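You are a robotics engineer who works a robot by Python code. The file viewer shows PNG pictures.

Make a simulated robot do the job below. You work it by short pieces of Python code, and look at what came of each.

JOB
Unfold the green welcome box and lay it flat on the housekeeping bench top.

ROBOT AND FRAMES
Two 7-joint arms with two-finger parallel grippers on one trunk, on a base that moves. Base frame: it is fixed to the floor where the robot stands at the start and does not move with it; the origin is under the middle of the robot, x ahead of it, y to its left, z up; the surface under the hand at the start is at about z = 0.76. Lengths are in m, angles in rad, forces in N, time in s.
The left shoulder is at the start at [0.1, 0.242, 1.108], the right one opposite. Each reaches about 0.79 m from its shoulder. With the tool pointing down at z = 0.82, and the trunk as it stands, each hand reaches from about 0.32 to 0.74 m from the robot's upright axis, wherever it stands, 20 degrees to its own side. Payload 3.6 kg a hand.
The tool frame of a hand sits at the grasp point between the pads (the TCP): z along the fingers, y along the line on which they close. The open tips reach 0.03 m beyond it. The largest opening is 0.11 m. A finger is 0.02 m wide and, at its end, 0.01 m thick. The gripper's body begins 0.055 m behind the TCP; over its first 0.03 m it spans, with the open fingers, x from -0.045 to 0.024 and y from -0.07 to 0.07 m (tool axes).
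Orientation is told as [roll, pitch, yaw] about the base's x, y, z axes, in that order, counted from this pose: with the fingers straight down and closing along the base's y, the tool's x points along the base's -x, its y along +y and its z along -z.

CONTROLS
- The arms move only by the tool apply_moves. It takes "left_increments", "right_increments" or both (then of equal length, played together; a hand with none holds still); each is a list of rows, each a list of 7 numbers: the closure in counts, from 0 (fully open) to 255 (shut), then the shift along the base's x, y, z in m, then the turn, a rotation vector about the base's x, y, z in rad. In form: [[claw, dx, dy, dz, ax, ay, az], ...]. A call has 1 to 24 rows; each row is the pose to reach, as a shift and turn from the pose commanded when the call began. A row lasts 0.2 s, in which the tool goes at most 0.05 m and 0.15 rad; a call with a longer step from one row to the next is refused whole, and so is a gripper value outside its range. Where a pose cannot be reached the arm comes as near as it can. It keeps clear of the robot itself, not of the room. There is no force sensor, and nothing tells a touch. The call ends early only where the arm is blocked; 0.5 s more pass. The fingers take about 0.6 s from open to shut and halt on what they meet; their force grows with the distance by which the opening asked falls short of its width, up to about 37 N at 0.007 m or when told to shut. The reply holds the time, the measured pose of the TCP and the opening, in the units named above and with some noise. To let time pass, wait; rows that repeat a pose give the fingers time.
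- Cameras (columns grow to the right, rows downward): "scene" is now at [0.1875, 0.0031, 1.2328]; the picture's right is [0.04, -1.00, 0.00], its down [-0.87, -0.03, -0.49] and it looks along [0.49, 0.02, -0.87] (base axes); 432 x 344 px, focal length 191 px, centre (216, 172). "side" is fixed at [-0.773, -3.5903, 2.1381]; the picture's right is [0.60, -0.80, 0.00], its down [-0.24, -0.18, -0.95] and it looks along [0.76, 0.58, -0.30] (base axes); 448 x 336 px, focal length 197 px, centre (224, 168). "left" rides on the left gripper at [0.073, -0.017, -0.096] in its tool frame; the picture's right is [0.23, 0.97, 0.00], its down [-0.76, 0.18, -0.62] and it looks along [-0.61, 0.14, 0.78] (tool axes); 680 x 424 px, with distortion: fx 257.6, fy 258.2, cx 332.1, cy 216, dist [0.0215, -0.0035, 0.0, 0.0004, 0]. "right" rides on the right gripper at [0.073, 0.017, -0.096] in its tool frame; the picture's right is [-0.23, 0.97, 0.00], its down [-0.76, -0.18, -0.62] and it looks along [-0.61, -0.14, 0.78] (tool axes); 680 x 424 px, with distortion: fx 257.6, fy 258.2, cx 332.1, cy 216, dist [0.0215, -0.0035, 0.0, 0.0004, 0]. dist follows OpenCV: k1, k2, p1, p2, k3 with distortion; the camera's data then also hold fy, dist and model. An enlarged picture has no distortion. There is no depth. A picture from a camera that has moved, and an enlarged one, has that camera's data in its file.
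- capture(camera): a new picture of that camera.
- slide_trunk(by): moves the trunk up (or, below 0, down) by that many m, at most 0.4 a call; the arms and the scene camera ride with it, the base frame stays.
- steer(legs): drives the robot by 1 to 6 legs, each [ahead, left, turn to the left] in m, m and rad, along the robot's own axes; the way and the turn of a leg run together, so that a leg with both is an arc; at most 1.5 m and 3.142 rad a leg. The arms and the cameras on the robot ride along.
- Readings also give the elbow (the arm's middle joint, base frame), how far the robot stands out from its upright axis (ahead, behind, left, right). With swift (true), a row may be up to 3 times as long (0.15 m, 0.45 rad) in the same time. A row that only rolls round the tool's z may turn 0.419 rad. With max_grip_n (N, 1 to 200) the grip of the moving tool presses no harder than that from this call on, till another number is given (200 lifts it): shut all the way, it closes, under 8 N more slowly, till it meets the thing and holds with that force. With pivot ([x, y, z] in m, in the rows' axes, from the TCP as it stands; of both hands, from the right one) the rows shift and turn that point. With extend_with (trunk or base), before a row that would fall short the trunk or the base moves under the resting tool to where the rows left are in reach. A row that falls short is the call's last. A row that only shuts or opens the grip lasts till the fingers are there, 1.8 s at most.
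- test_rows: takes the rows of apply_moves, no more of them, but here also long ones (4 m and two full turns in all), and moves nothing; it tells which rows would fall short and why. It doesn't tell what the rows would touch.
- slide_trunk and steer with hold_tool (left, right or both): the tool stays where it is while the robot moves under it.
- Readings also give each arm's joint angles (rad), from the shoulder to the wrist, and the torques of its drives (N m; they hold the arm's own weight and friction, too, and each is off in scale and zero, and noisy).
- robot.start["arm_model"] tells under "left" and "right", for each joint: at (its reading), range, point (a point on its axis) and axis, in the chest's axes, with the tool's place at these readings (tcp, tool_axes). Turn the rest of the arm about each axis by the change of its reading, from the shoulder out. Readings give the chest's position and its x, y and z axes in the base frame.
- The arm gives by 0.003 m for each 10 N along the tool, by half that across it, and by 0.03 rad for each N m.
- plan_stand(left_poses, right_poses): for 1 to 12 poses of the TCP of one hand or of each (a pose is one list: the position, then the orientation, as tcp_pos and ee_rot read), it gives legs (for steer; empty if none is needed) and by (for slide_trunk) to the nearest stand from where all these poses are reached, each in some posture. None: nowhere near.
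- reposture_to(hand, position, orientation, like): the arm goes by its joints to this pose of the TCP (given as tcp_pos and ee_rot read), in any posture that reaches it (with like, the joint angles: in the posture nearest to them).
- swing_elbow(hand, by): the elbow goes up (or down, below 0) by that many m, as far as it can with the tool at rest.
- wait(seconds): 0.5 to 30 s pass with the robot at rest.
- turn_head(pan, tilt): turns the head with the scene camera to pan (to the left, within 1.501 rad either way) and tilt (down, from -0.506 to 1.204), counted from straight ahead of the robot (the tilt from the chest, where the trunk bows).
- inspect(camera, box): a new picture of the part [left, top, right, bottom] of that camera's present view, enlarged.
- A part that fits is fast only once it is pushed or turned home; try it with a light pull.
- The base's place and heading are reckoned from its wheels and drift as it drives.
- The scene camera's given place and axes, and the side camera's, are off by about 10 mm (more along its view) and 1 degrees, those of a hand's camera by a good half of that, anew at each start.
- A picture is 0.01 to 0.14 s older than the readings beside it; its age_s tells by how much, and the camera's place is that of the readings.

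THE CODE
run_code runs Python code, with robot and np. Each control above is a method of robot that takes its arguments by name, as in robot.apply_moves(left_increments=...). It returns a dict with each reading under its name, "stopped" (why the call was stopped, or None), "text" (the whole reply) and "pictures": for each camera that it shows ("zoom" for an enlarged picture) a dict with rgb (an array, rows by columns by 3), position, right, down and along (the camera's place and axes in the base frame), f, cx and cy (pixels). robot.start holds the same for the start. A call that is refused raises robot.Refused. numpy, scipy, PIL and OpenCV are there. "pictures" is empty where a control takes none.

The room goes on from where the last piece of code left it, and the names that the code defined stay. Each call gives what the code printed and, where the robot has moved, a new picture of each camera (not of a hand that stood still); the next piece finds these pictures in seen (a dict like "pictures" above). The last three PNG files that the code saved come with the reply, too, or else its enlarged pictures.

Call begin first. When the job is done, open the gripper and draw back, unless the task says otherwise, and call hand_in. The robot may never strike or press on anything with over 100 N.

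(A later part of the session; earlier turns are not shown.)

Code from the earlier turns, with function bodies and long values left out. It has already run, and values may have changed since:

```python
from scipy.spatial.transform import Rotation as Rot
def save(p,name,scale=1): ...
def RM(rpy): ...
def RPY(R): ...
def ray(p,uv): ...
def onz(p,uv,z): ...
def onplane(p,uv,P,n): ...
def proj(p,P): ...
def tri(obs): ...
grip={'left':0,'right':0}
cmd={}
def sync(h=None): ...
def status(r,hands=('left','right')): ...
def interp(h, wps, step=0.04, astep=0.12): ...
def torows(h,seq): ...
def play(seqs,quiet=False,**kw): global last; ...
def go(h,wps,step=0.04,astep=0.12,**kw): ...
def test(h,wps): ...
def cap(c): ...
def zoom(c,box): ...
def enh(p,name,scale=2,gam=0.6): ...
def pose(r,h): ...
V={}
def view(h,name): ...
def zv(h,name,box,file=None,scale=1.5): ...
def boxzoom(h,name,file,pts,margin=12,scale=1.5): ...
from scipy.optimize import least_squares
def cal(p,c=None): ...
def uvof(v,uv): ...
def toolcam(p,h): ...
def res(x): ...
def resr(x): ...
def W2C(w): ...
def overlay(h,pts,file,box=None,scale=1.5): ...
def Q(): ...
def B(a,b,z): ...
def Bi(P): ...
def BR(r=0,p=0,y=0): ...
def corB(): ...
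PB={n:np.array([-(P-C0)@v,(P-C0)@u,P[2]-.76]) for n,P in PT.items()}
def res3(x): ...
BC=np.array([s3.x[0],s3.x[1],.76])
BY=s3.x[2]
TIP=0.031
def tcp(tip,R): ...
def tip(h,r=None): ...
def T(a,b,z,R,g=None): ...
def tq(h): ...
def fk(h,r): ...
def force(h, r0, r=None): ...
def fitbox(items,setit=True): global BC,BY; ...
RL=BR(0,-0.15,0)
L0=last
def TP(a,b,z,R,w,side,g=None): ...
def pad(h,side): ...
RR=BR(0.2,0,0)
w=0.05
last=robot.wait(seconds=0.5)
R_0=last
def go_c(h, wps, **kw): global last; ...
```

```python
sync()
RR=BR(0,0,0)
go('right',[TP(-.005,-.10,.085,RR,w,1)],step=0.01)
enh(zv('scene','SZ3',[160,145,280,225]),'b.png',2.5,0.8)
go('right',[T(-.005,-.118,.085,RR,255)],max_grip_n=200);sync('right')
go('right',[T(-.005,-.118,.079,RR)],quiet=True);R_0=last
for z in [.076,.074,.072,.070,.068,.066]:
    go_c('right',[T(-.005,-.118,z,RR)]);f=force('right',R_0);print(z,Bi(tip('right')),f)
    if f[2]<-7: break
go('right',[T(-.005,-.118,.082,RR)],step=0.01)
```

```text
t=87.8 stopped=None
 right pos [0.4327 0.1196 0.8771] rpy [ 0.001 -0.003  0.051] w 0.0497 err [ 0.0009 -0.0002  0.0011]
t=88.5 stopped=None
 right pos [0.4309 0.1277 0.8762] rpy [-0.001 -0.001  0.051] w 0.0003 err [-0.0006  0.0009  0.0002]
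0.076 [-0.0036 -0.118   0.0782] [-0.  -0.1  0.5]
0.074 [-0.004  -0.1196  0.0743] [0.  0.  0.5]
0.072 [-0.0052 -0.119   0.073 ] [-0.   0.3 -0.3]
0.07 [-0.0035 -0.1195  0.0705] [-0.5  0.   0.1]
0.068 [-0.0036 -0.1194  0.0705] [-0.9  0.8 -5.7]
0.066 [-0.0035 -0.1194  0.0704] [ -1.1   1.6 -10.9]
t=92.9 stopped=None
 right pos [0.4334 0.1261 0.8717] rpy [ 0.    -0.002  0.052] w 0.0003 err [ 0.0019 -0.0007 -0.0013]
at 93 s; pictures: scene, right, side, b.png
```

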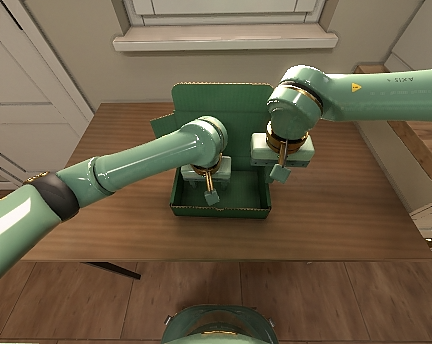

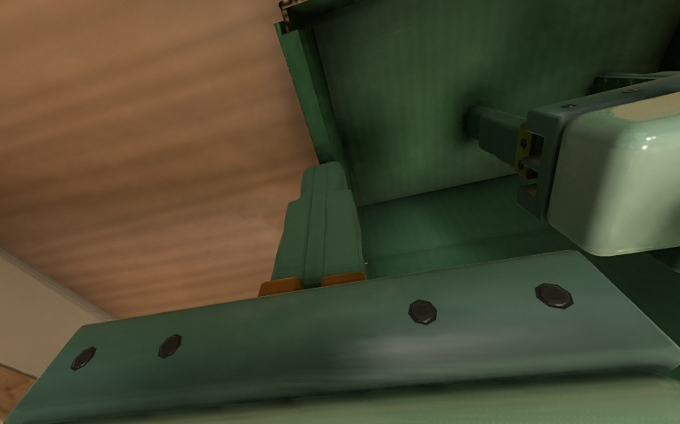

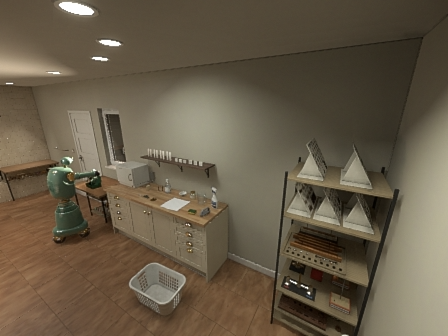

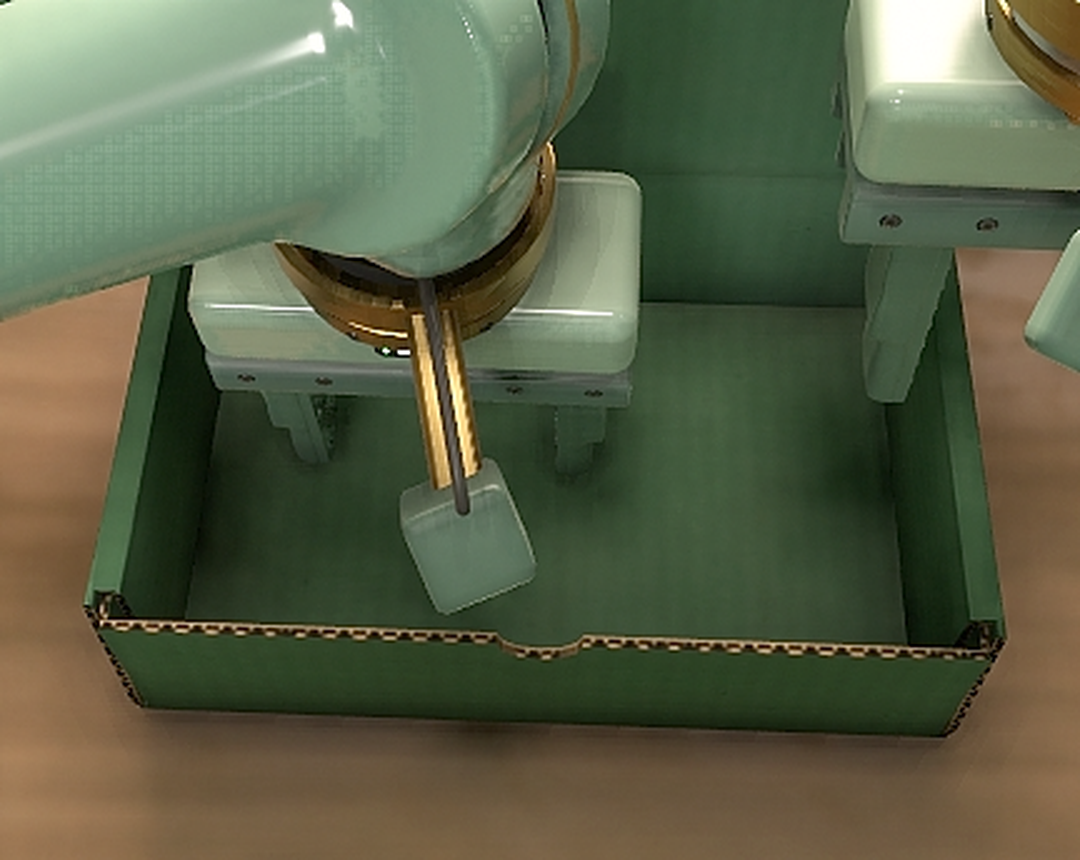

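```python
fitbox([('SZ3',2.5,[('B',(948,736)),('D',(141,706)),('C',(84,605)),('A',(1006,638))])])
RR=BR(0.03,0,0)
go('right',[T(0,-.1125,.082,RR,W2C(.03)),T(0,-.1125,.082,RR),T(0,-.1125,.064,RR)],step=0.006)
print(Bi(tip('right')));R_0=last
go('right',[(None,None,255)]);print(Bi(tip('right')))
go('left',[T(.01,.035,.008,BR(0,-.15,0))],quiet=True);RL=BR(0,-.15,0);L0=last
go_c('left',[T(.01,.035,-.004,RL)]);print(force('left',L0),Bi(tip('left')))
def rollpose(h,P0,R0_,piv,ang,shift=(0,0,0)):
    D=Rot.from_rotvec(Q()[:,0]*ang).as_matrix()
    return (piv+D@(P0-piv)+Q()@np.array(shift),D@R0_)
Pp,Rp=cmd['right'];piv=B(0,-.116,.068)
for ang in [.05,.1,.15,.2,.25,.3]:
    ok=go_c('right',[rollpose('right',Pp,Rp,piv,ang,(0,-.001,.0015))]);f=force('right',R_0)
    print(ang,Bi(tip('right')),last['right_ee_rot'],last['right_grip_width'],f,force('left',L0),tq('right')[4:])
    if not ok: break
enh(zoom('right',[250,0,450,125]),'a.png',1.5,0.7)
enh(zoom('left',[0,0,300,260]),'b.png',1.5,0.7)
```

```text
box [0.4301 0.2391 0.0603] [ 0.  -0.  -0.3  0.1  0.5 -0.1 -0.2  0.1]
t=94.3 stopped=None
 right pos [0.4378 0.1258 0.8548] rpy [ 0.026 -0.002  0.06 ] w 0.0300 err [ 0.0009 -0.0001 -0.0002]
[ 0.0009 -0.1128  0.0638]
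t=94.9 stopped=None
 right pos [0.438  0.126  0.8551] rpy [ 0.028 -0.001  0.064] w 0.0086 err [0.0011 0.0001 0.0001]
[ 0.0011 -0.1125  0.0641]
[  0.8  -1.9 -18.9] [0.0102 0.0363 0.0024]
0.05 [-0.0001 -0.1133  0.0646] [0.078, 0.001, 0.062] 0.0086 [-2.2 -3.7  4.6] [  3.1  -3.  -19.5] [0.4  0.97 0.25]
0.1 [ 0.0005 -0.1138  0.0653] [0.13, 0.0, 0.062] 0.0087 [-2.2 -4.3  4.1] [  2.   -1.2 -19.5] [0.39 1.01 0.09]
0.15 [-0.0004 -0.1141  0.0658] [0.174, 0.003, 0.063] 0.0087 [-0.3 -3.7  3.9] [  2.1  -1.9 -19.3] [-0.03  0.65  0.24]
0.2 [-0.0008 -0.1135  0.0663] [0.225, 0.0, 0.061] 0.0088 [-1.5 -1.7  4.5] [  1.8  -0.5 -18.9] [0.38 0.43 0.11]
0.25 [ 0.0005 -0.1133  0.0645] [0.277, -0.003, 0.06] 0.0088 [-1.7 -1.1  4.9] [  2.5  -2.4 -18.8] [0.4  0.37 0.32]
0.3 [ 0.0017 -0.1138  0.0654] [0.328, 0.001, 0.062] 0.0092 [ 1.  -0.7  4.8] [  2.   -2.3 -18.3] [-0.1  -0.08  0.26]
at 100 s; pictures: scene, right, left, side, a.png, b.png
```

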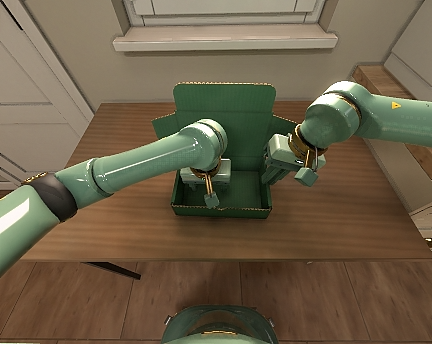

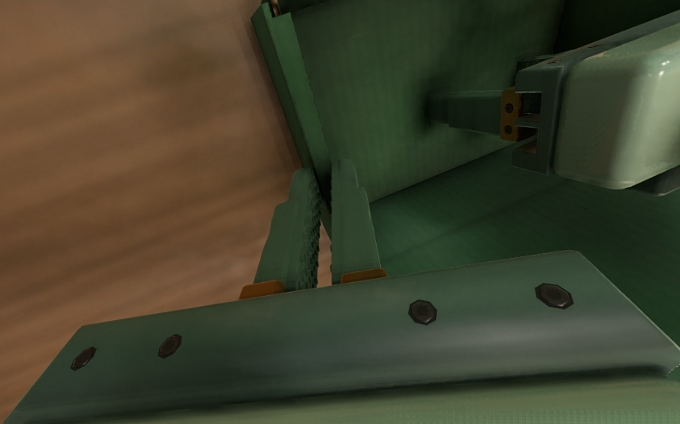

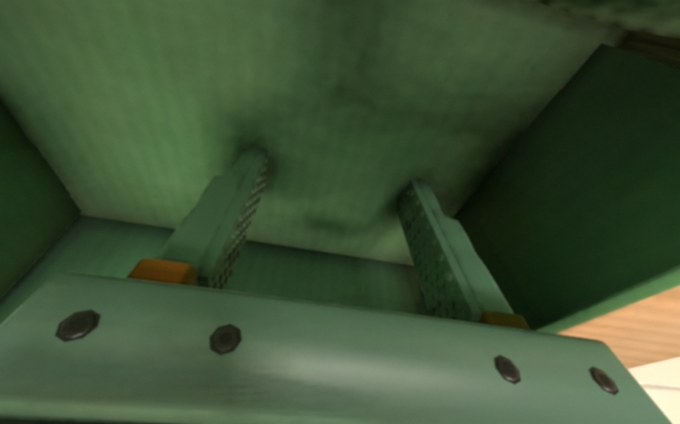

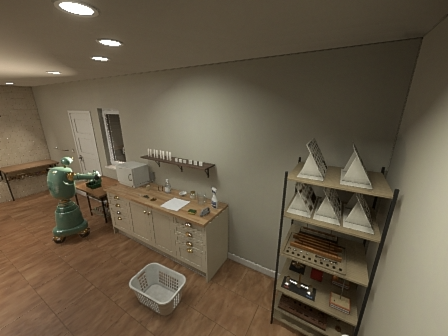

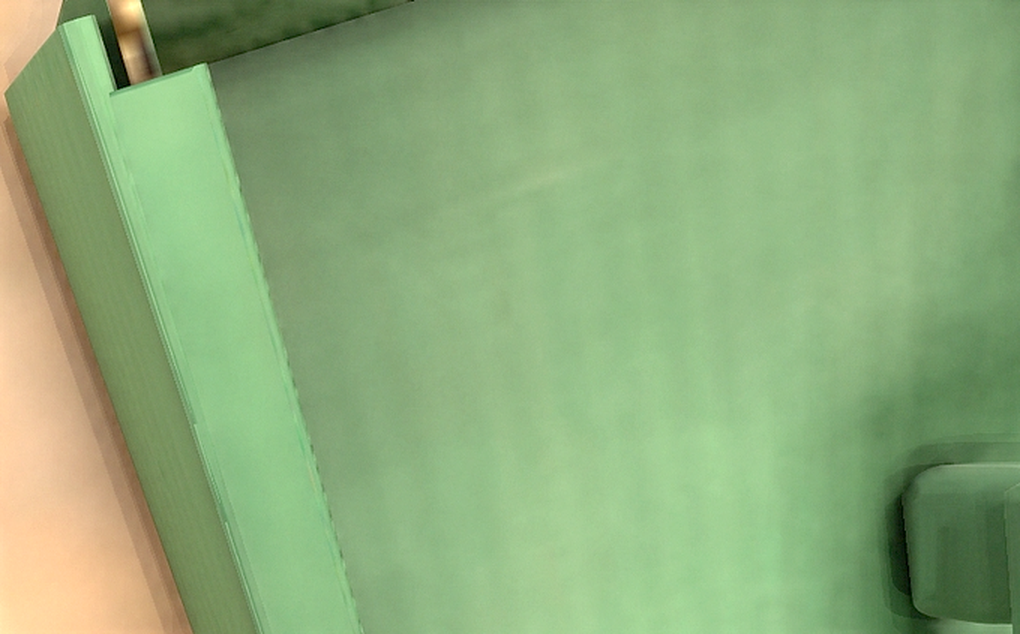

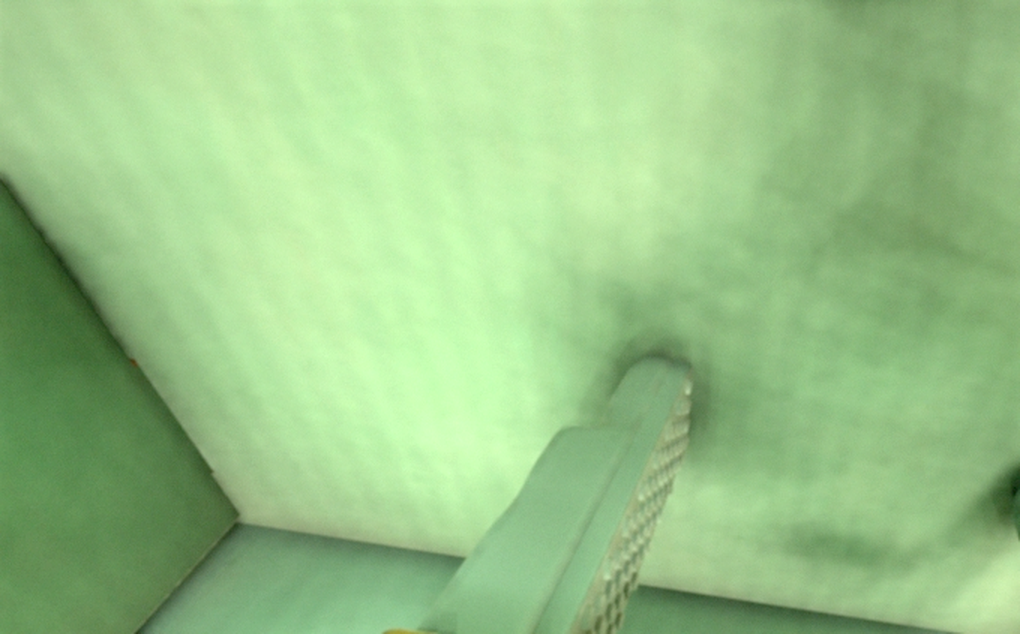

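```python
def enh2(p,gam=0.7):
    a=p['rgb'].astype(float)/255
    return ((a/np.percentile(a,99.5)).clip(0,1)**gam*255).astype(np.uint8)
A1=zoom('left',[10,130,120,240])
go_c('right',[(None,None,W2C(.03))]);last=robot.wait(seconds=0.5)
A2=zoom('left',[10,130,120,240])
save(np.vstack([enh2(A1),enh2(A2)]),'a.png',1.3)
print(status(last))
```

```text
t=101.2 stopped=None
 left pos [0.4334 0.275  0.7933] rpy [ 0.    -0.153  0.058] w 0.0703 err [0.     0.0006 0.0066]
 right pos [0.4377 0.1153 0.8569] rpy [0.335 0.001 0.06 ] w 0.0300 err [ 0.0002 -0.0015  0.0009]
None
at 101 s; pictures: scene, right, side, a.png
```

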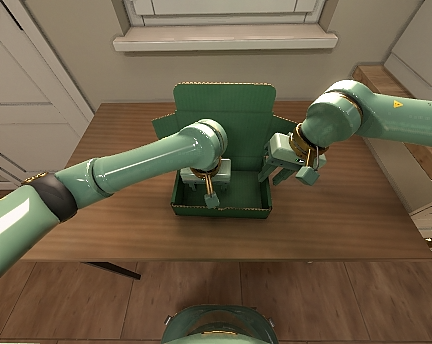

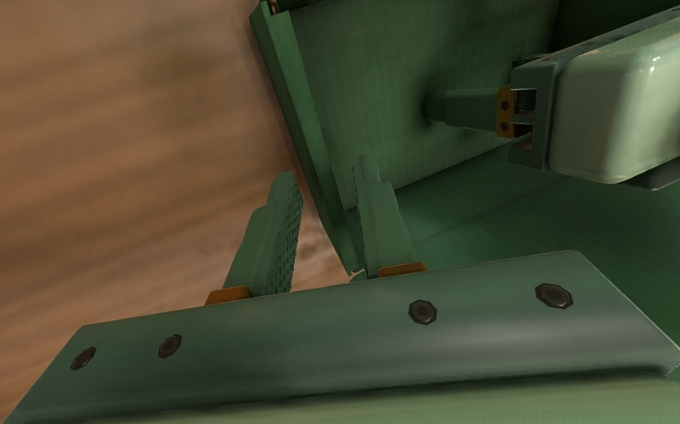

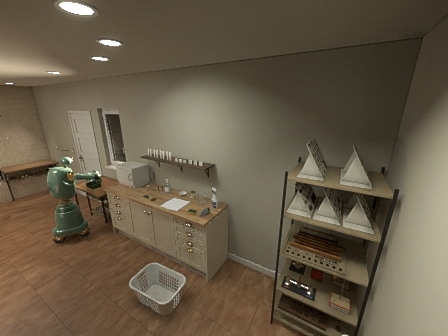

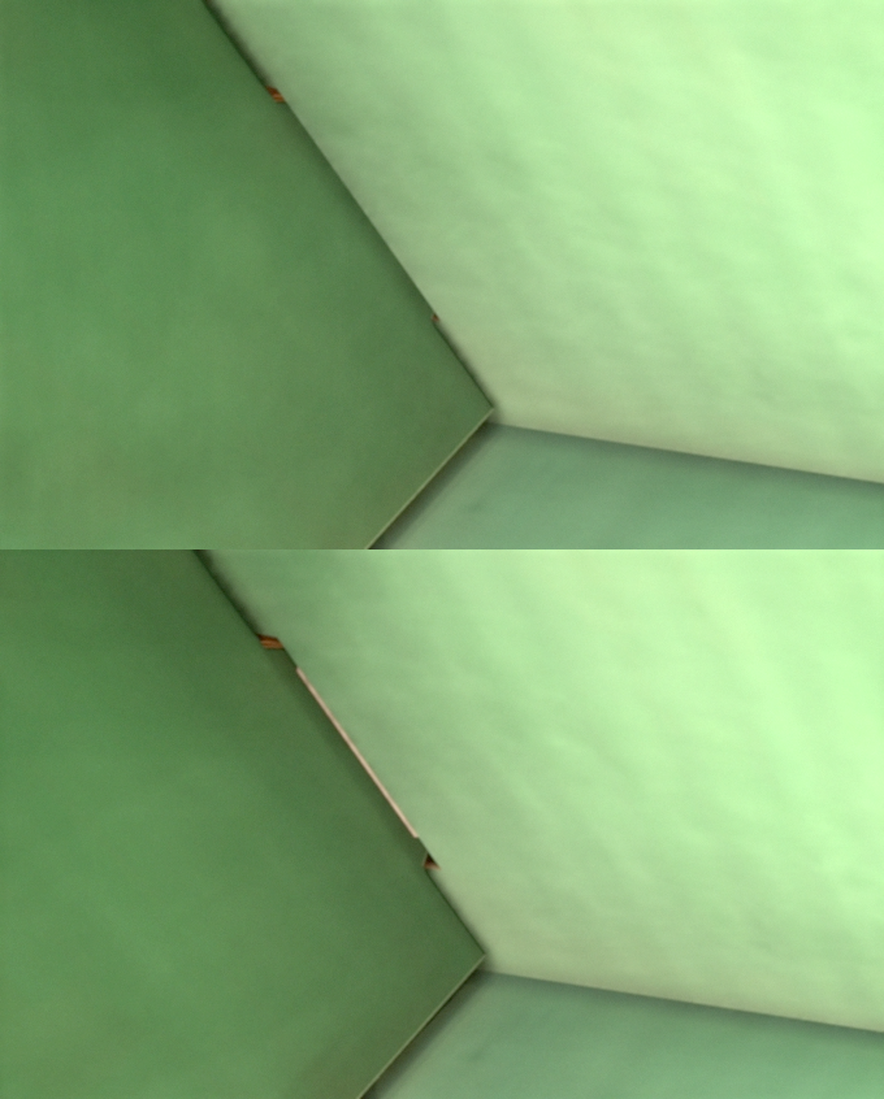

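```python
A3=zoom('left',[30,135,100,205]);save(enh2(A3),'a.png',1.5)
A4=zoom('left',[0,60,100,160]);save(enh2(A4),'b.png',1.5)
enh(zv('scene','SZ4',[160,145,280,225]),'c.png',2.5,0.8)
```

```text
at 101 s; pictures: a.png, b.png, c.png
```

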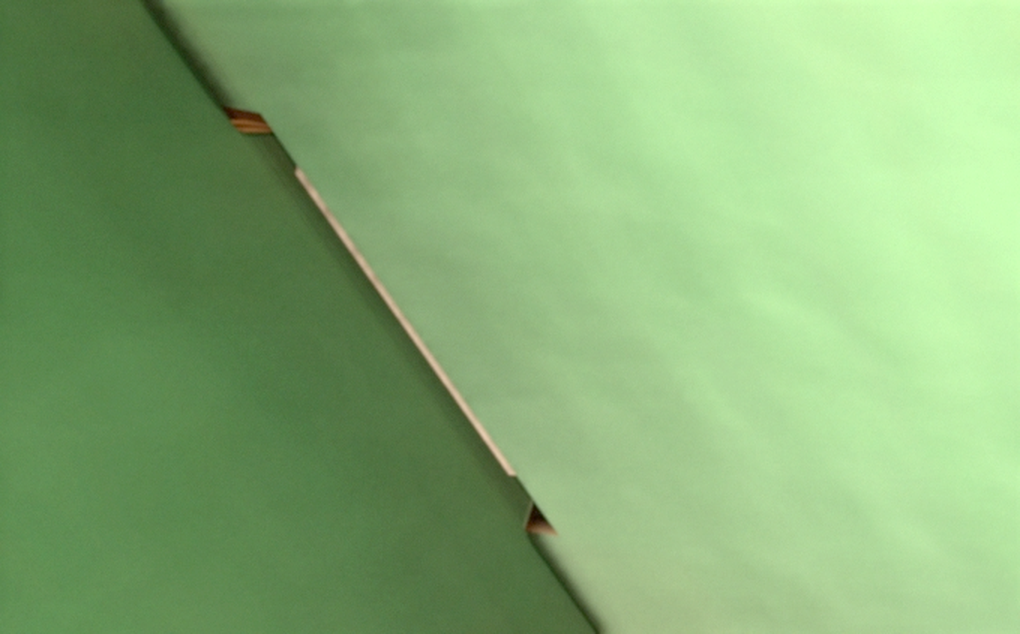

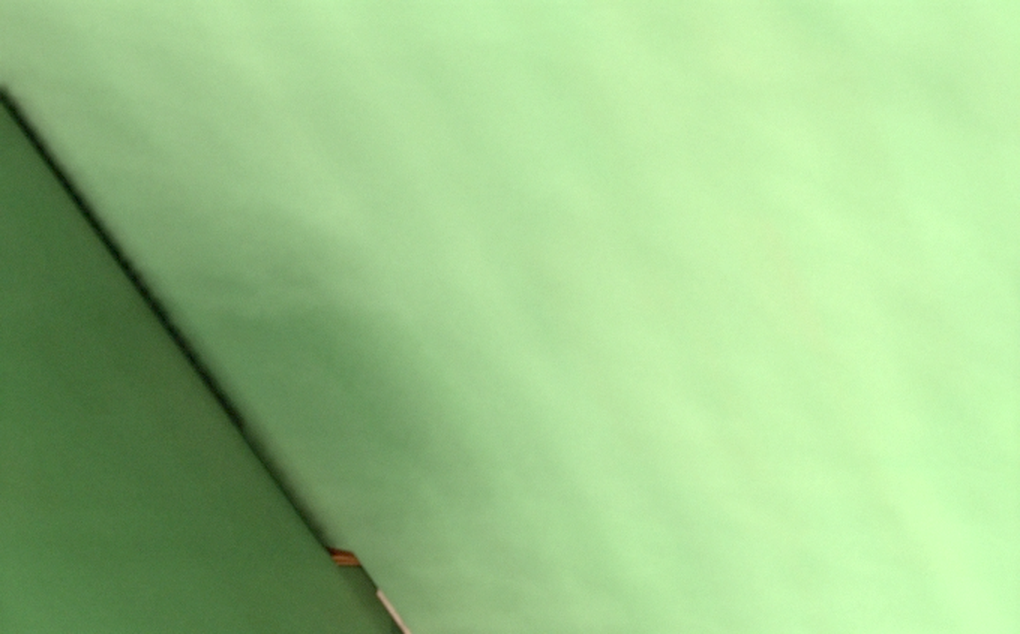

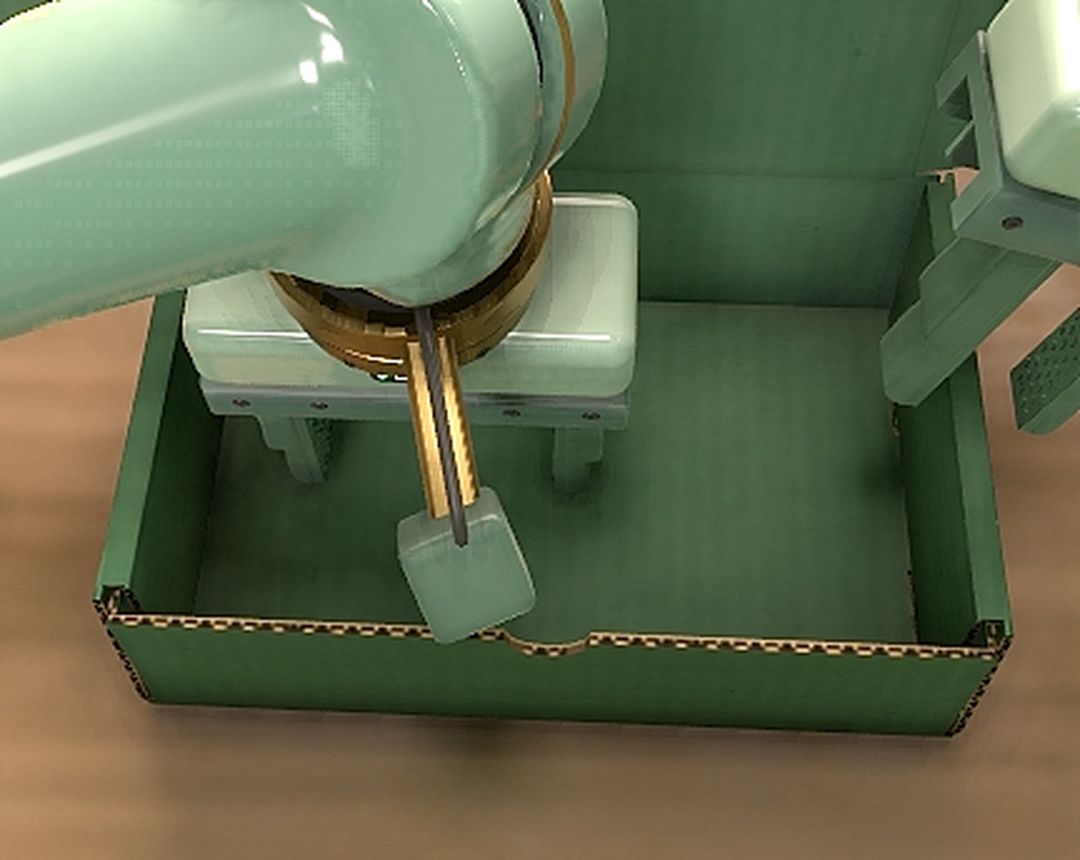

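```python
fitbox([('SZ4',2.5,[('B',(955,733)),('D',(149,701)),('C',(93,601)),('A',(1013,636))])])
go('right',[T(0,-.115,.11,BR(0.2,0,0))],step=0.02,quiet=True)
go('left',[T(.01,.035,.02,RL),T(0,.04,.11,RL),T(-.02,.22,.16,BR())],quiet=True);sync()
Rv=BR(0,0.0,0)
go('right',[T(0.02,-.105,.10,BR(0,-.0,0),0)])
p=cap('right');p['hand']='right'
x,y=proj(cal(p),B(-.035,-.107,0.003));print(x,y)
enh(zv('right','RZ3',[x-55,max(0,y-35),x+55,max(0,y-35)+70]),'a.png',1.5,0.7)
x,y=proj(cal(p),B(.035,-.107,0.003));print(x,y)
enh(zv('right','RZ4',[x-55,max(0,y-35),x+55,max(0,y-35)+70]),'b.png',1.5,0.7)
x,y=proj(cal(p),B(0,.107,0.003));print(x,y)
```

```text
box [0.4309 0.2371 0.0577] [-0.1  0.1 -0.3  0.2  0.5 -0.2 -0.2 -0. ]
t=105.6 stopped=None
 right pos [0.4559 0.1331 0.8924] rpy [ 0.003 -0.001  0.059] w 0.1099 err [-0.001  -0.0003  0.0014]
307.2650738746725 42.77569109300589
331.0350465672629 136.92784876312118
635.0990614817324 8.055394783600036
at 106 s; pictures: scene, right, left, side, a.png, b.png
```

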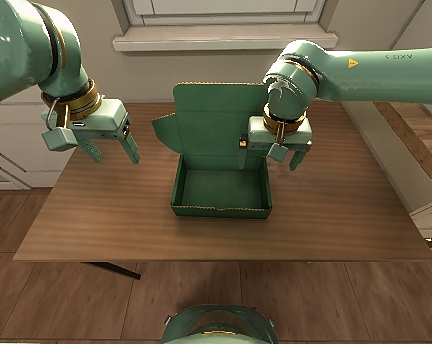

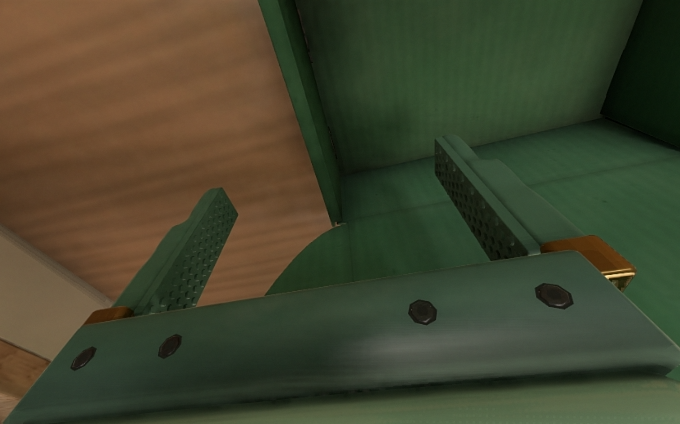

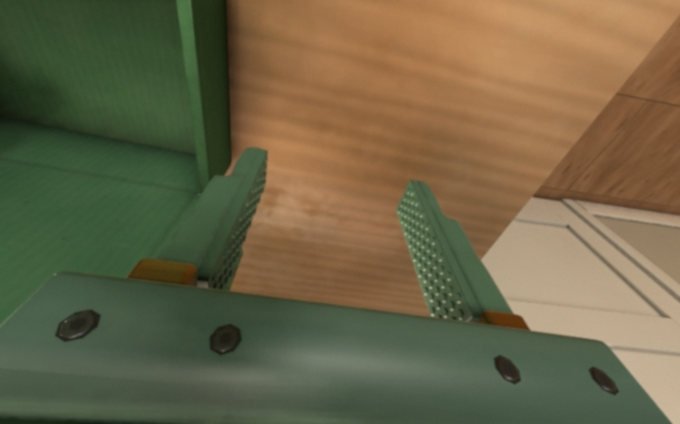

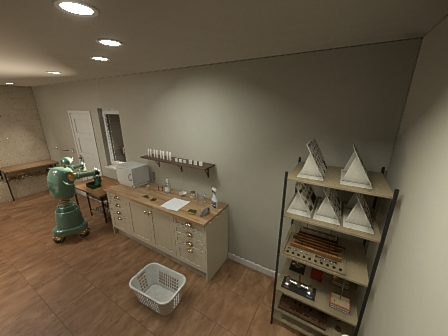

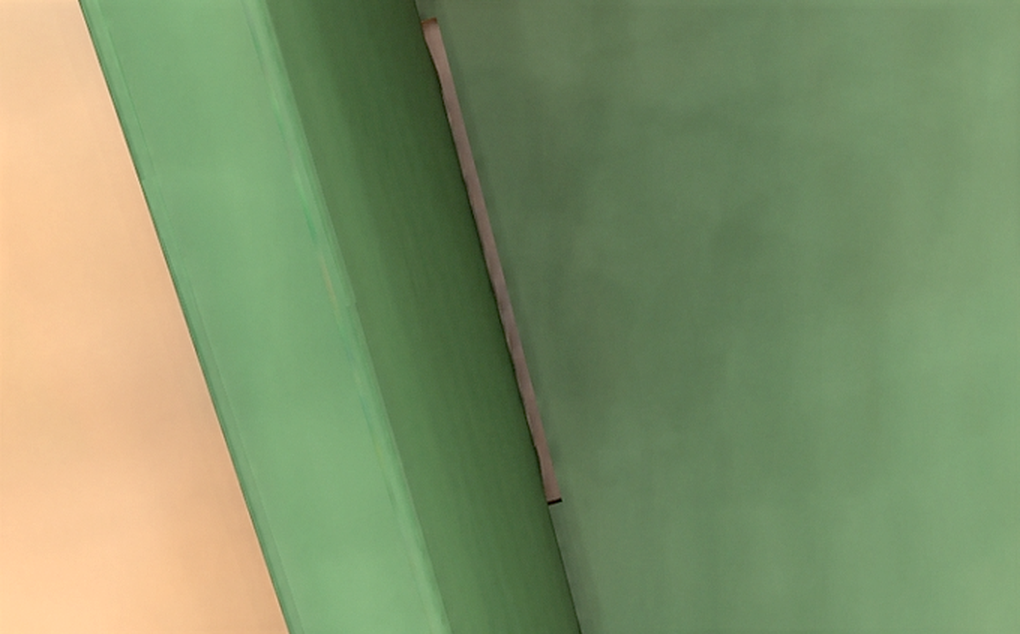

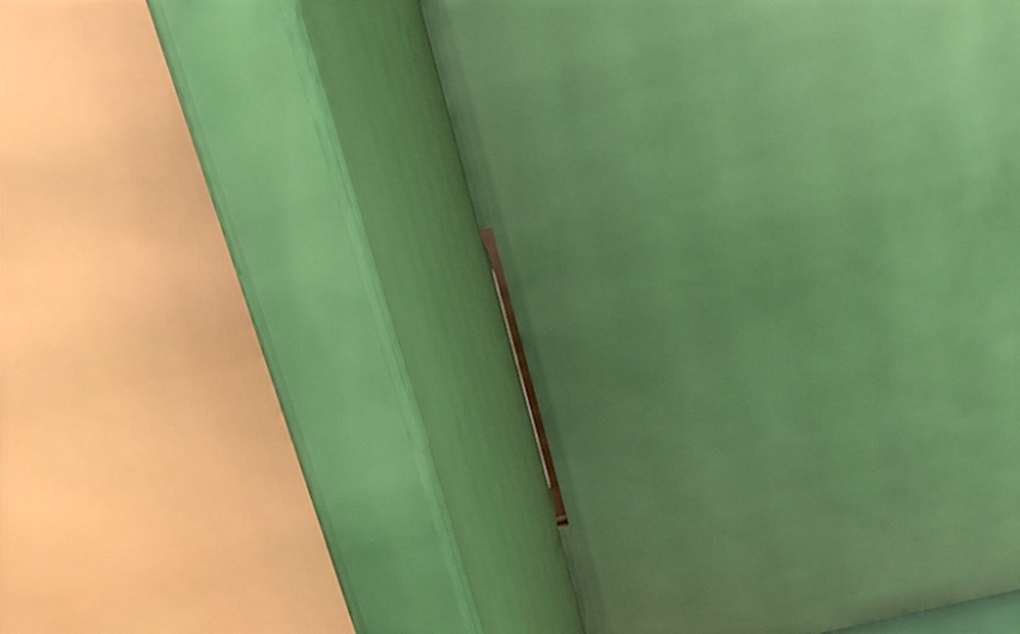

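```python
def go2(wl,wr,step=0.02,astep=0.1,quiet=False,**kw):
    global last
    sl=interp('left',wl,step,astep);sr=interp('right',wr,step,astep)
    n=max(len(sl),len(sr));sl+= [sl[-1]]*(n-len(sl));sr+=[sr[-1]]*(n-len(sr));assert n<=24,n
    last=robot.apply_moves(left_increments=torows('left',sl),right_increments=torows('right',sr),**kw)
    for h,s in (('left',sl),('right',sr)): cmd[h]=s[-1][:2];grip[h]=s[-1][2]
    if last['stopped'] or 'short' in last['text']:
        print('!!',last['stopped'],[l for l in last['text'].split('\n') if 'short' in l]);sync();return False
    return True
sync()
Rl=BR(-.12,0,0);Rr=BR(.12,0,0)
go2([T(0,.1125,.11,Rl,W2C(.03))],[T(0,-.1125,.11,Rr,W2C(.03))],max_grip_n=200);sync()
go2([T(0,.1125,.062,Rl)],[T(0,-.1125,.062,Rr)],step=0.01)
print(Bi(tip('left')),Bi(tip('right')));L0=R_0=last
def feet():
    a=zoom('scene',[176,176,200,206]);b=zoom('scene',[246,176,270,206]);return a,b
def sfeet():
    return enh2(zoom('scene',[228,168,300,225]),0.6)[60:300,130:290]
F=[sfeet()]
go2([(None,None,255)],[(None,None,255)]);F.append(sfeet())
def rep(tag): print(tag,Bi(tip('left')),Bi(tip('right')),last['left_grip_width'],last['right_grip_width'],force('left',L0),force('right',R_0))
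rep('pinch')
for d in [.002,.004,.006,.008]:
    ok=go2([T(0,.1125+d,.062,Rl)],[T(0,-.1125-d,.062,Rr)]);rep(d);F.append(sfeet())
    if not ok or abs(force('right',R_0)[1])>20: break
save(np.hstack(F),'a.png',1.6)
```

```text
[-0.0007  0.1133  0.0623] [ 0.0015 -0.1132  0.0611]
pinch [0.0002 0.112  0.062 ] [ 0.002  -0.1135  0.061 ] 0.0093 0.009 [-1.7 -0.5  0.9] [ 0.2  1.8 -2.8]
0.002 [0.0002 0.1118 0.0623] [ 0.0012 -0.1128  0.0616] 0.0093 0.009 [0.3 2.  0.1] [ 0.6 -2.7 -2.4]
0.004 [-0.0004  0.1114  0.0623] [ 0.001  -0.1152  0.0623] 0.0095 0.0091 [0.1 8.9 0.1] [  0.8 -10.9  -2.5]
0.006 [-0.0001  0.1124  0.0635] [ 0.0013 -0.1151  0.0625] 0.0095 0.0091 [ 0.8 13.  -1.2] [  1.  -16.8  -2. ]
0.008 [-0.0006  0.1112  0.0623] [-0.0007 -0.1147  0.0612] 0.0096 0.0092 [ 2.4 16.7 -2.6] [  1.  -23.2   0. ]
at 112 s; pictures: scene, right, left, side, a.png
```

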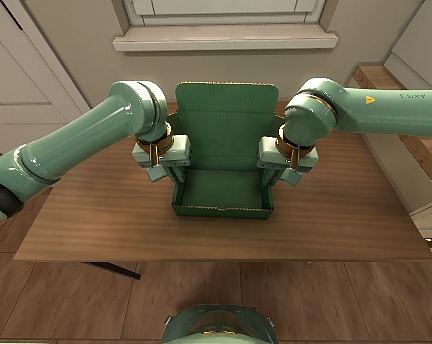

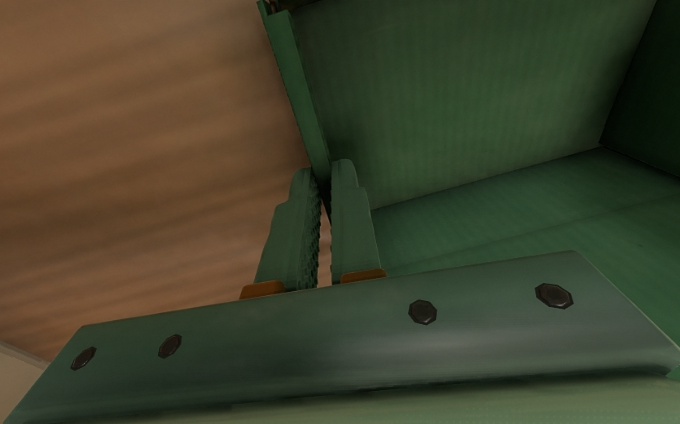

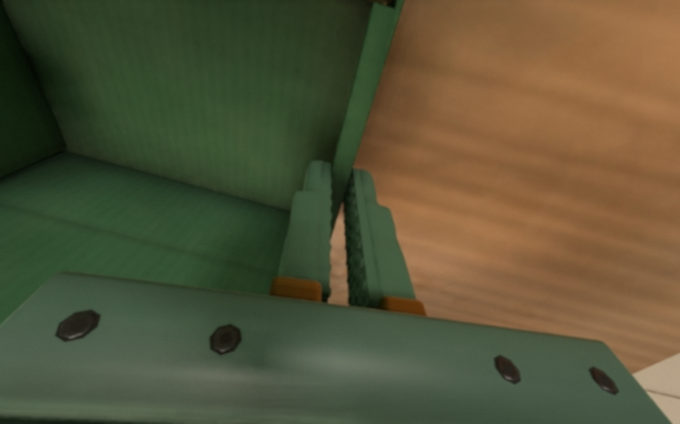

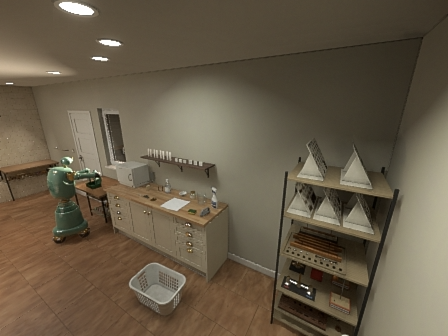

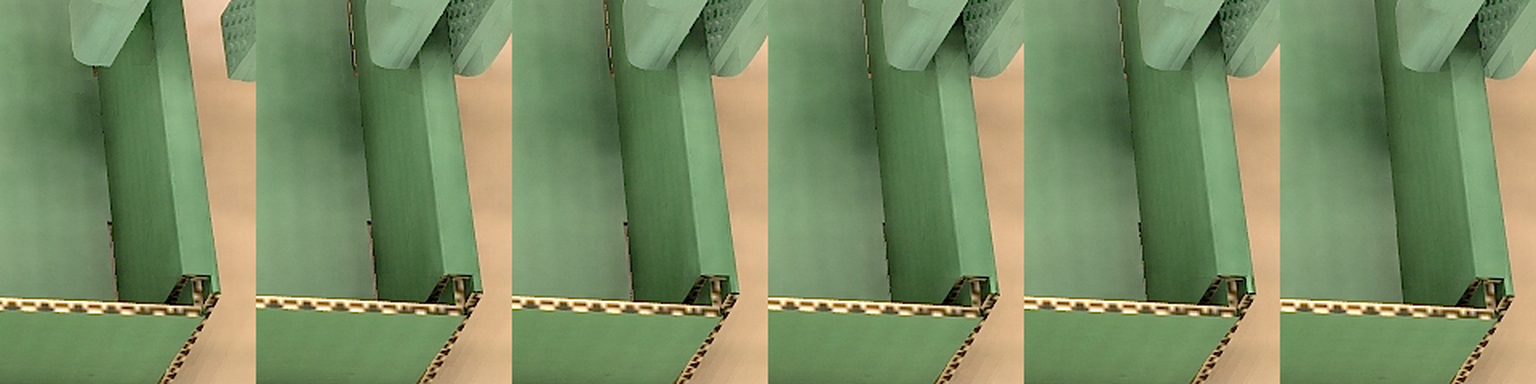

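```python
Pl,Rl0=cmd['left'];Pr,Rr0=cmd['right']
F=[sfeet()]
for ang in [.05,.10,.15,.2,.25]:
    ok=go2([rollpose('left',Pl,Rl0,B(0,.1175+.008,.065),-ang)],[rollpose('right',Pr,Rr0,B(0,-.1175-.008,.065),ang)]);rep(ang);F.append(sfeet())
    if not ok: break
save(np.hstack(F),'a.png',1.6)
enh(zv('scene','SZ5',[160,145,280,225]),'c.png',2.5,0.8)
```

```text
0.05 [-0.0009  0.1113  0.0632] [-0.0005 -0.1148  0.062 ] 0.0097 0.0096 [ 3.4 16.1 -3.2] [  0.5 -22.5  -1.5]
0.1 [0.0006 0.1104 0.0637] [-0.0005 -0.1135  0.0634] 0.0103 0.0093 [ 1.9 17.1 -0.9] [  0.8 -23.9  -0.5]
0.15 [-0.0007  0.1099  0.0635] [ 0.0007 -0.1136  0.0615] 0.0106 0.0098 [ 1.2 17.  -1.5] [  0.8 -21.7  -3. ]
0.2 [-0.0015  0.11    0.0642] [ 0.0011 -0.1129  0.0633] 0.0108 0.0102 [ 0.9 17.9 -1.9] [  1.  -23.6  -2.7]
0.25 [-0.      0.111   0.0634] [ 0.0006 -0.1138  0.0631] 0.0115 0.0104 [ 1.2 18.  -1.3] [  1.1 -23.3  -4. ]
at 115 s; pictures: scene, right, left, side, a.png, c.png
```

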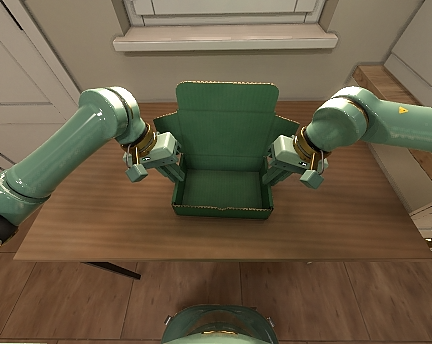

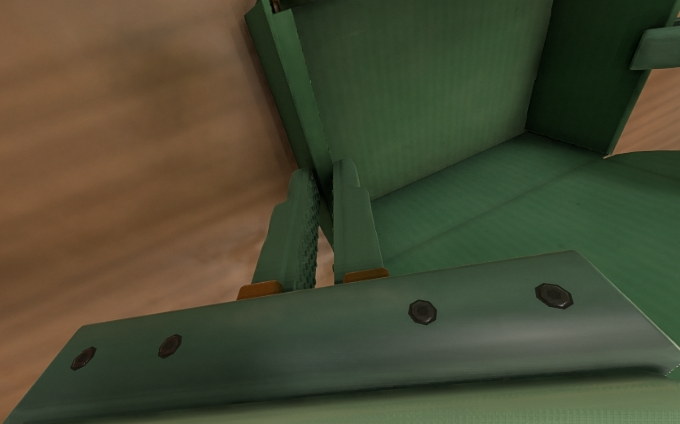

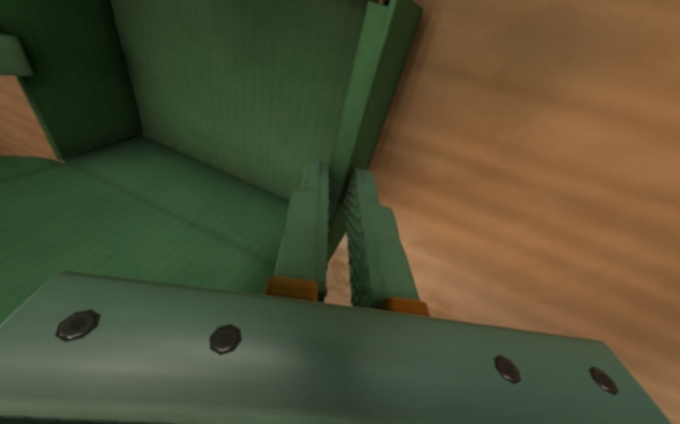

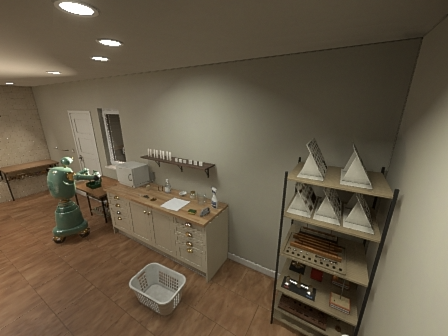

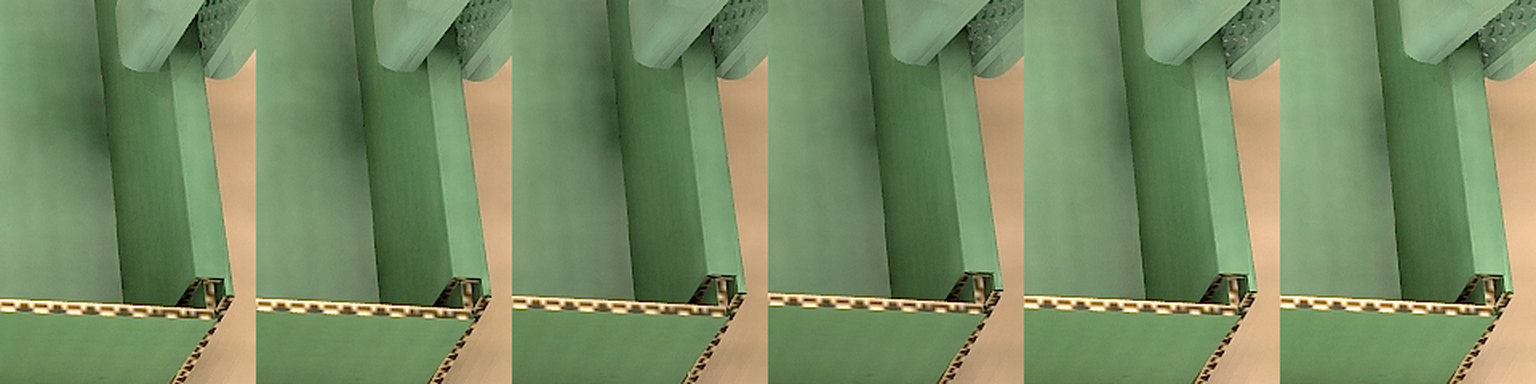

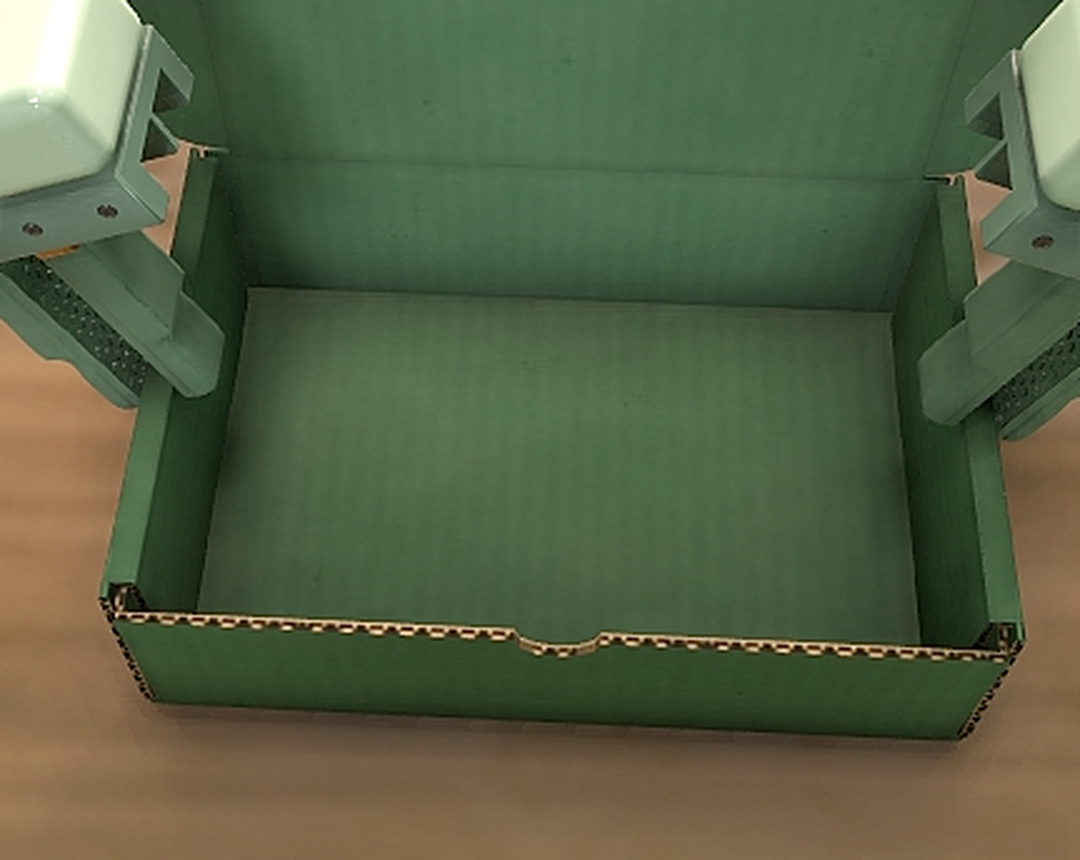

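```python
c=cal(V['SZ5'])
for uv in [(248,289),(891,313),(198,608),(919,641)]: print(Bi(onz(c,np.array(uv)/2.5,.763)))
c=cal(V['SZ1'])
a=[onz(c,np.array(uv)/2.5,.763) for uv in [(252,279),(930,279),(215,595),(965,595)]];print(np.linalg.norm(a[0]-a[1]),np.linalg.norm(a[2]-a[3]))
A1=zoom('right',[490,30,600,140]);A2=zoom('left',[75,40,185,150])
save(np.vstack([enh2(A1,.5),enh2(A2,.6)]),'a.png',1.3)
go2([T(0,.112,.0635,cmd['left'][1])],[T(0,-.114,.063,cmd['right'][1])],step=0.003)
go2([(None,None,W2C(.035))],[(None,None,W2C(.035))]);last=robot.wait(seconds=.5)
A1=zoom('right',[490,30,600,140]);A2=zoom('left',[75,40,185,150])
save(np.vstack([enh2(A1,.5),enh2(A2,.6)]),'b.png',1.3)
enh(zv('scene','SZ6',[160,145,280,225]),'c.png',2.5,0.8)
```

```text
[0.073  0.1073 0.003 ]
[ 0.0724 -0.1098  0.003 ]
[-0.0454  0.1062  0.003 ]
[-0.0463 -0.1089  0.003 ]
0.216962674888899 0.21373174204191783
at 117 s; pictures: scene, right, left, side, a.png, b.png, c.png
```

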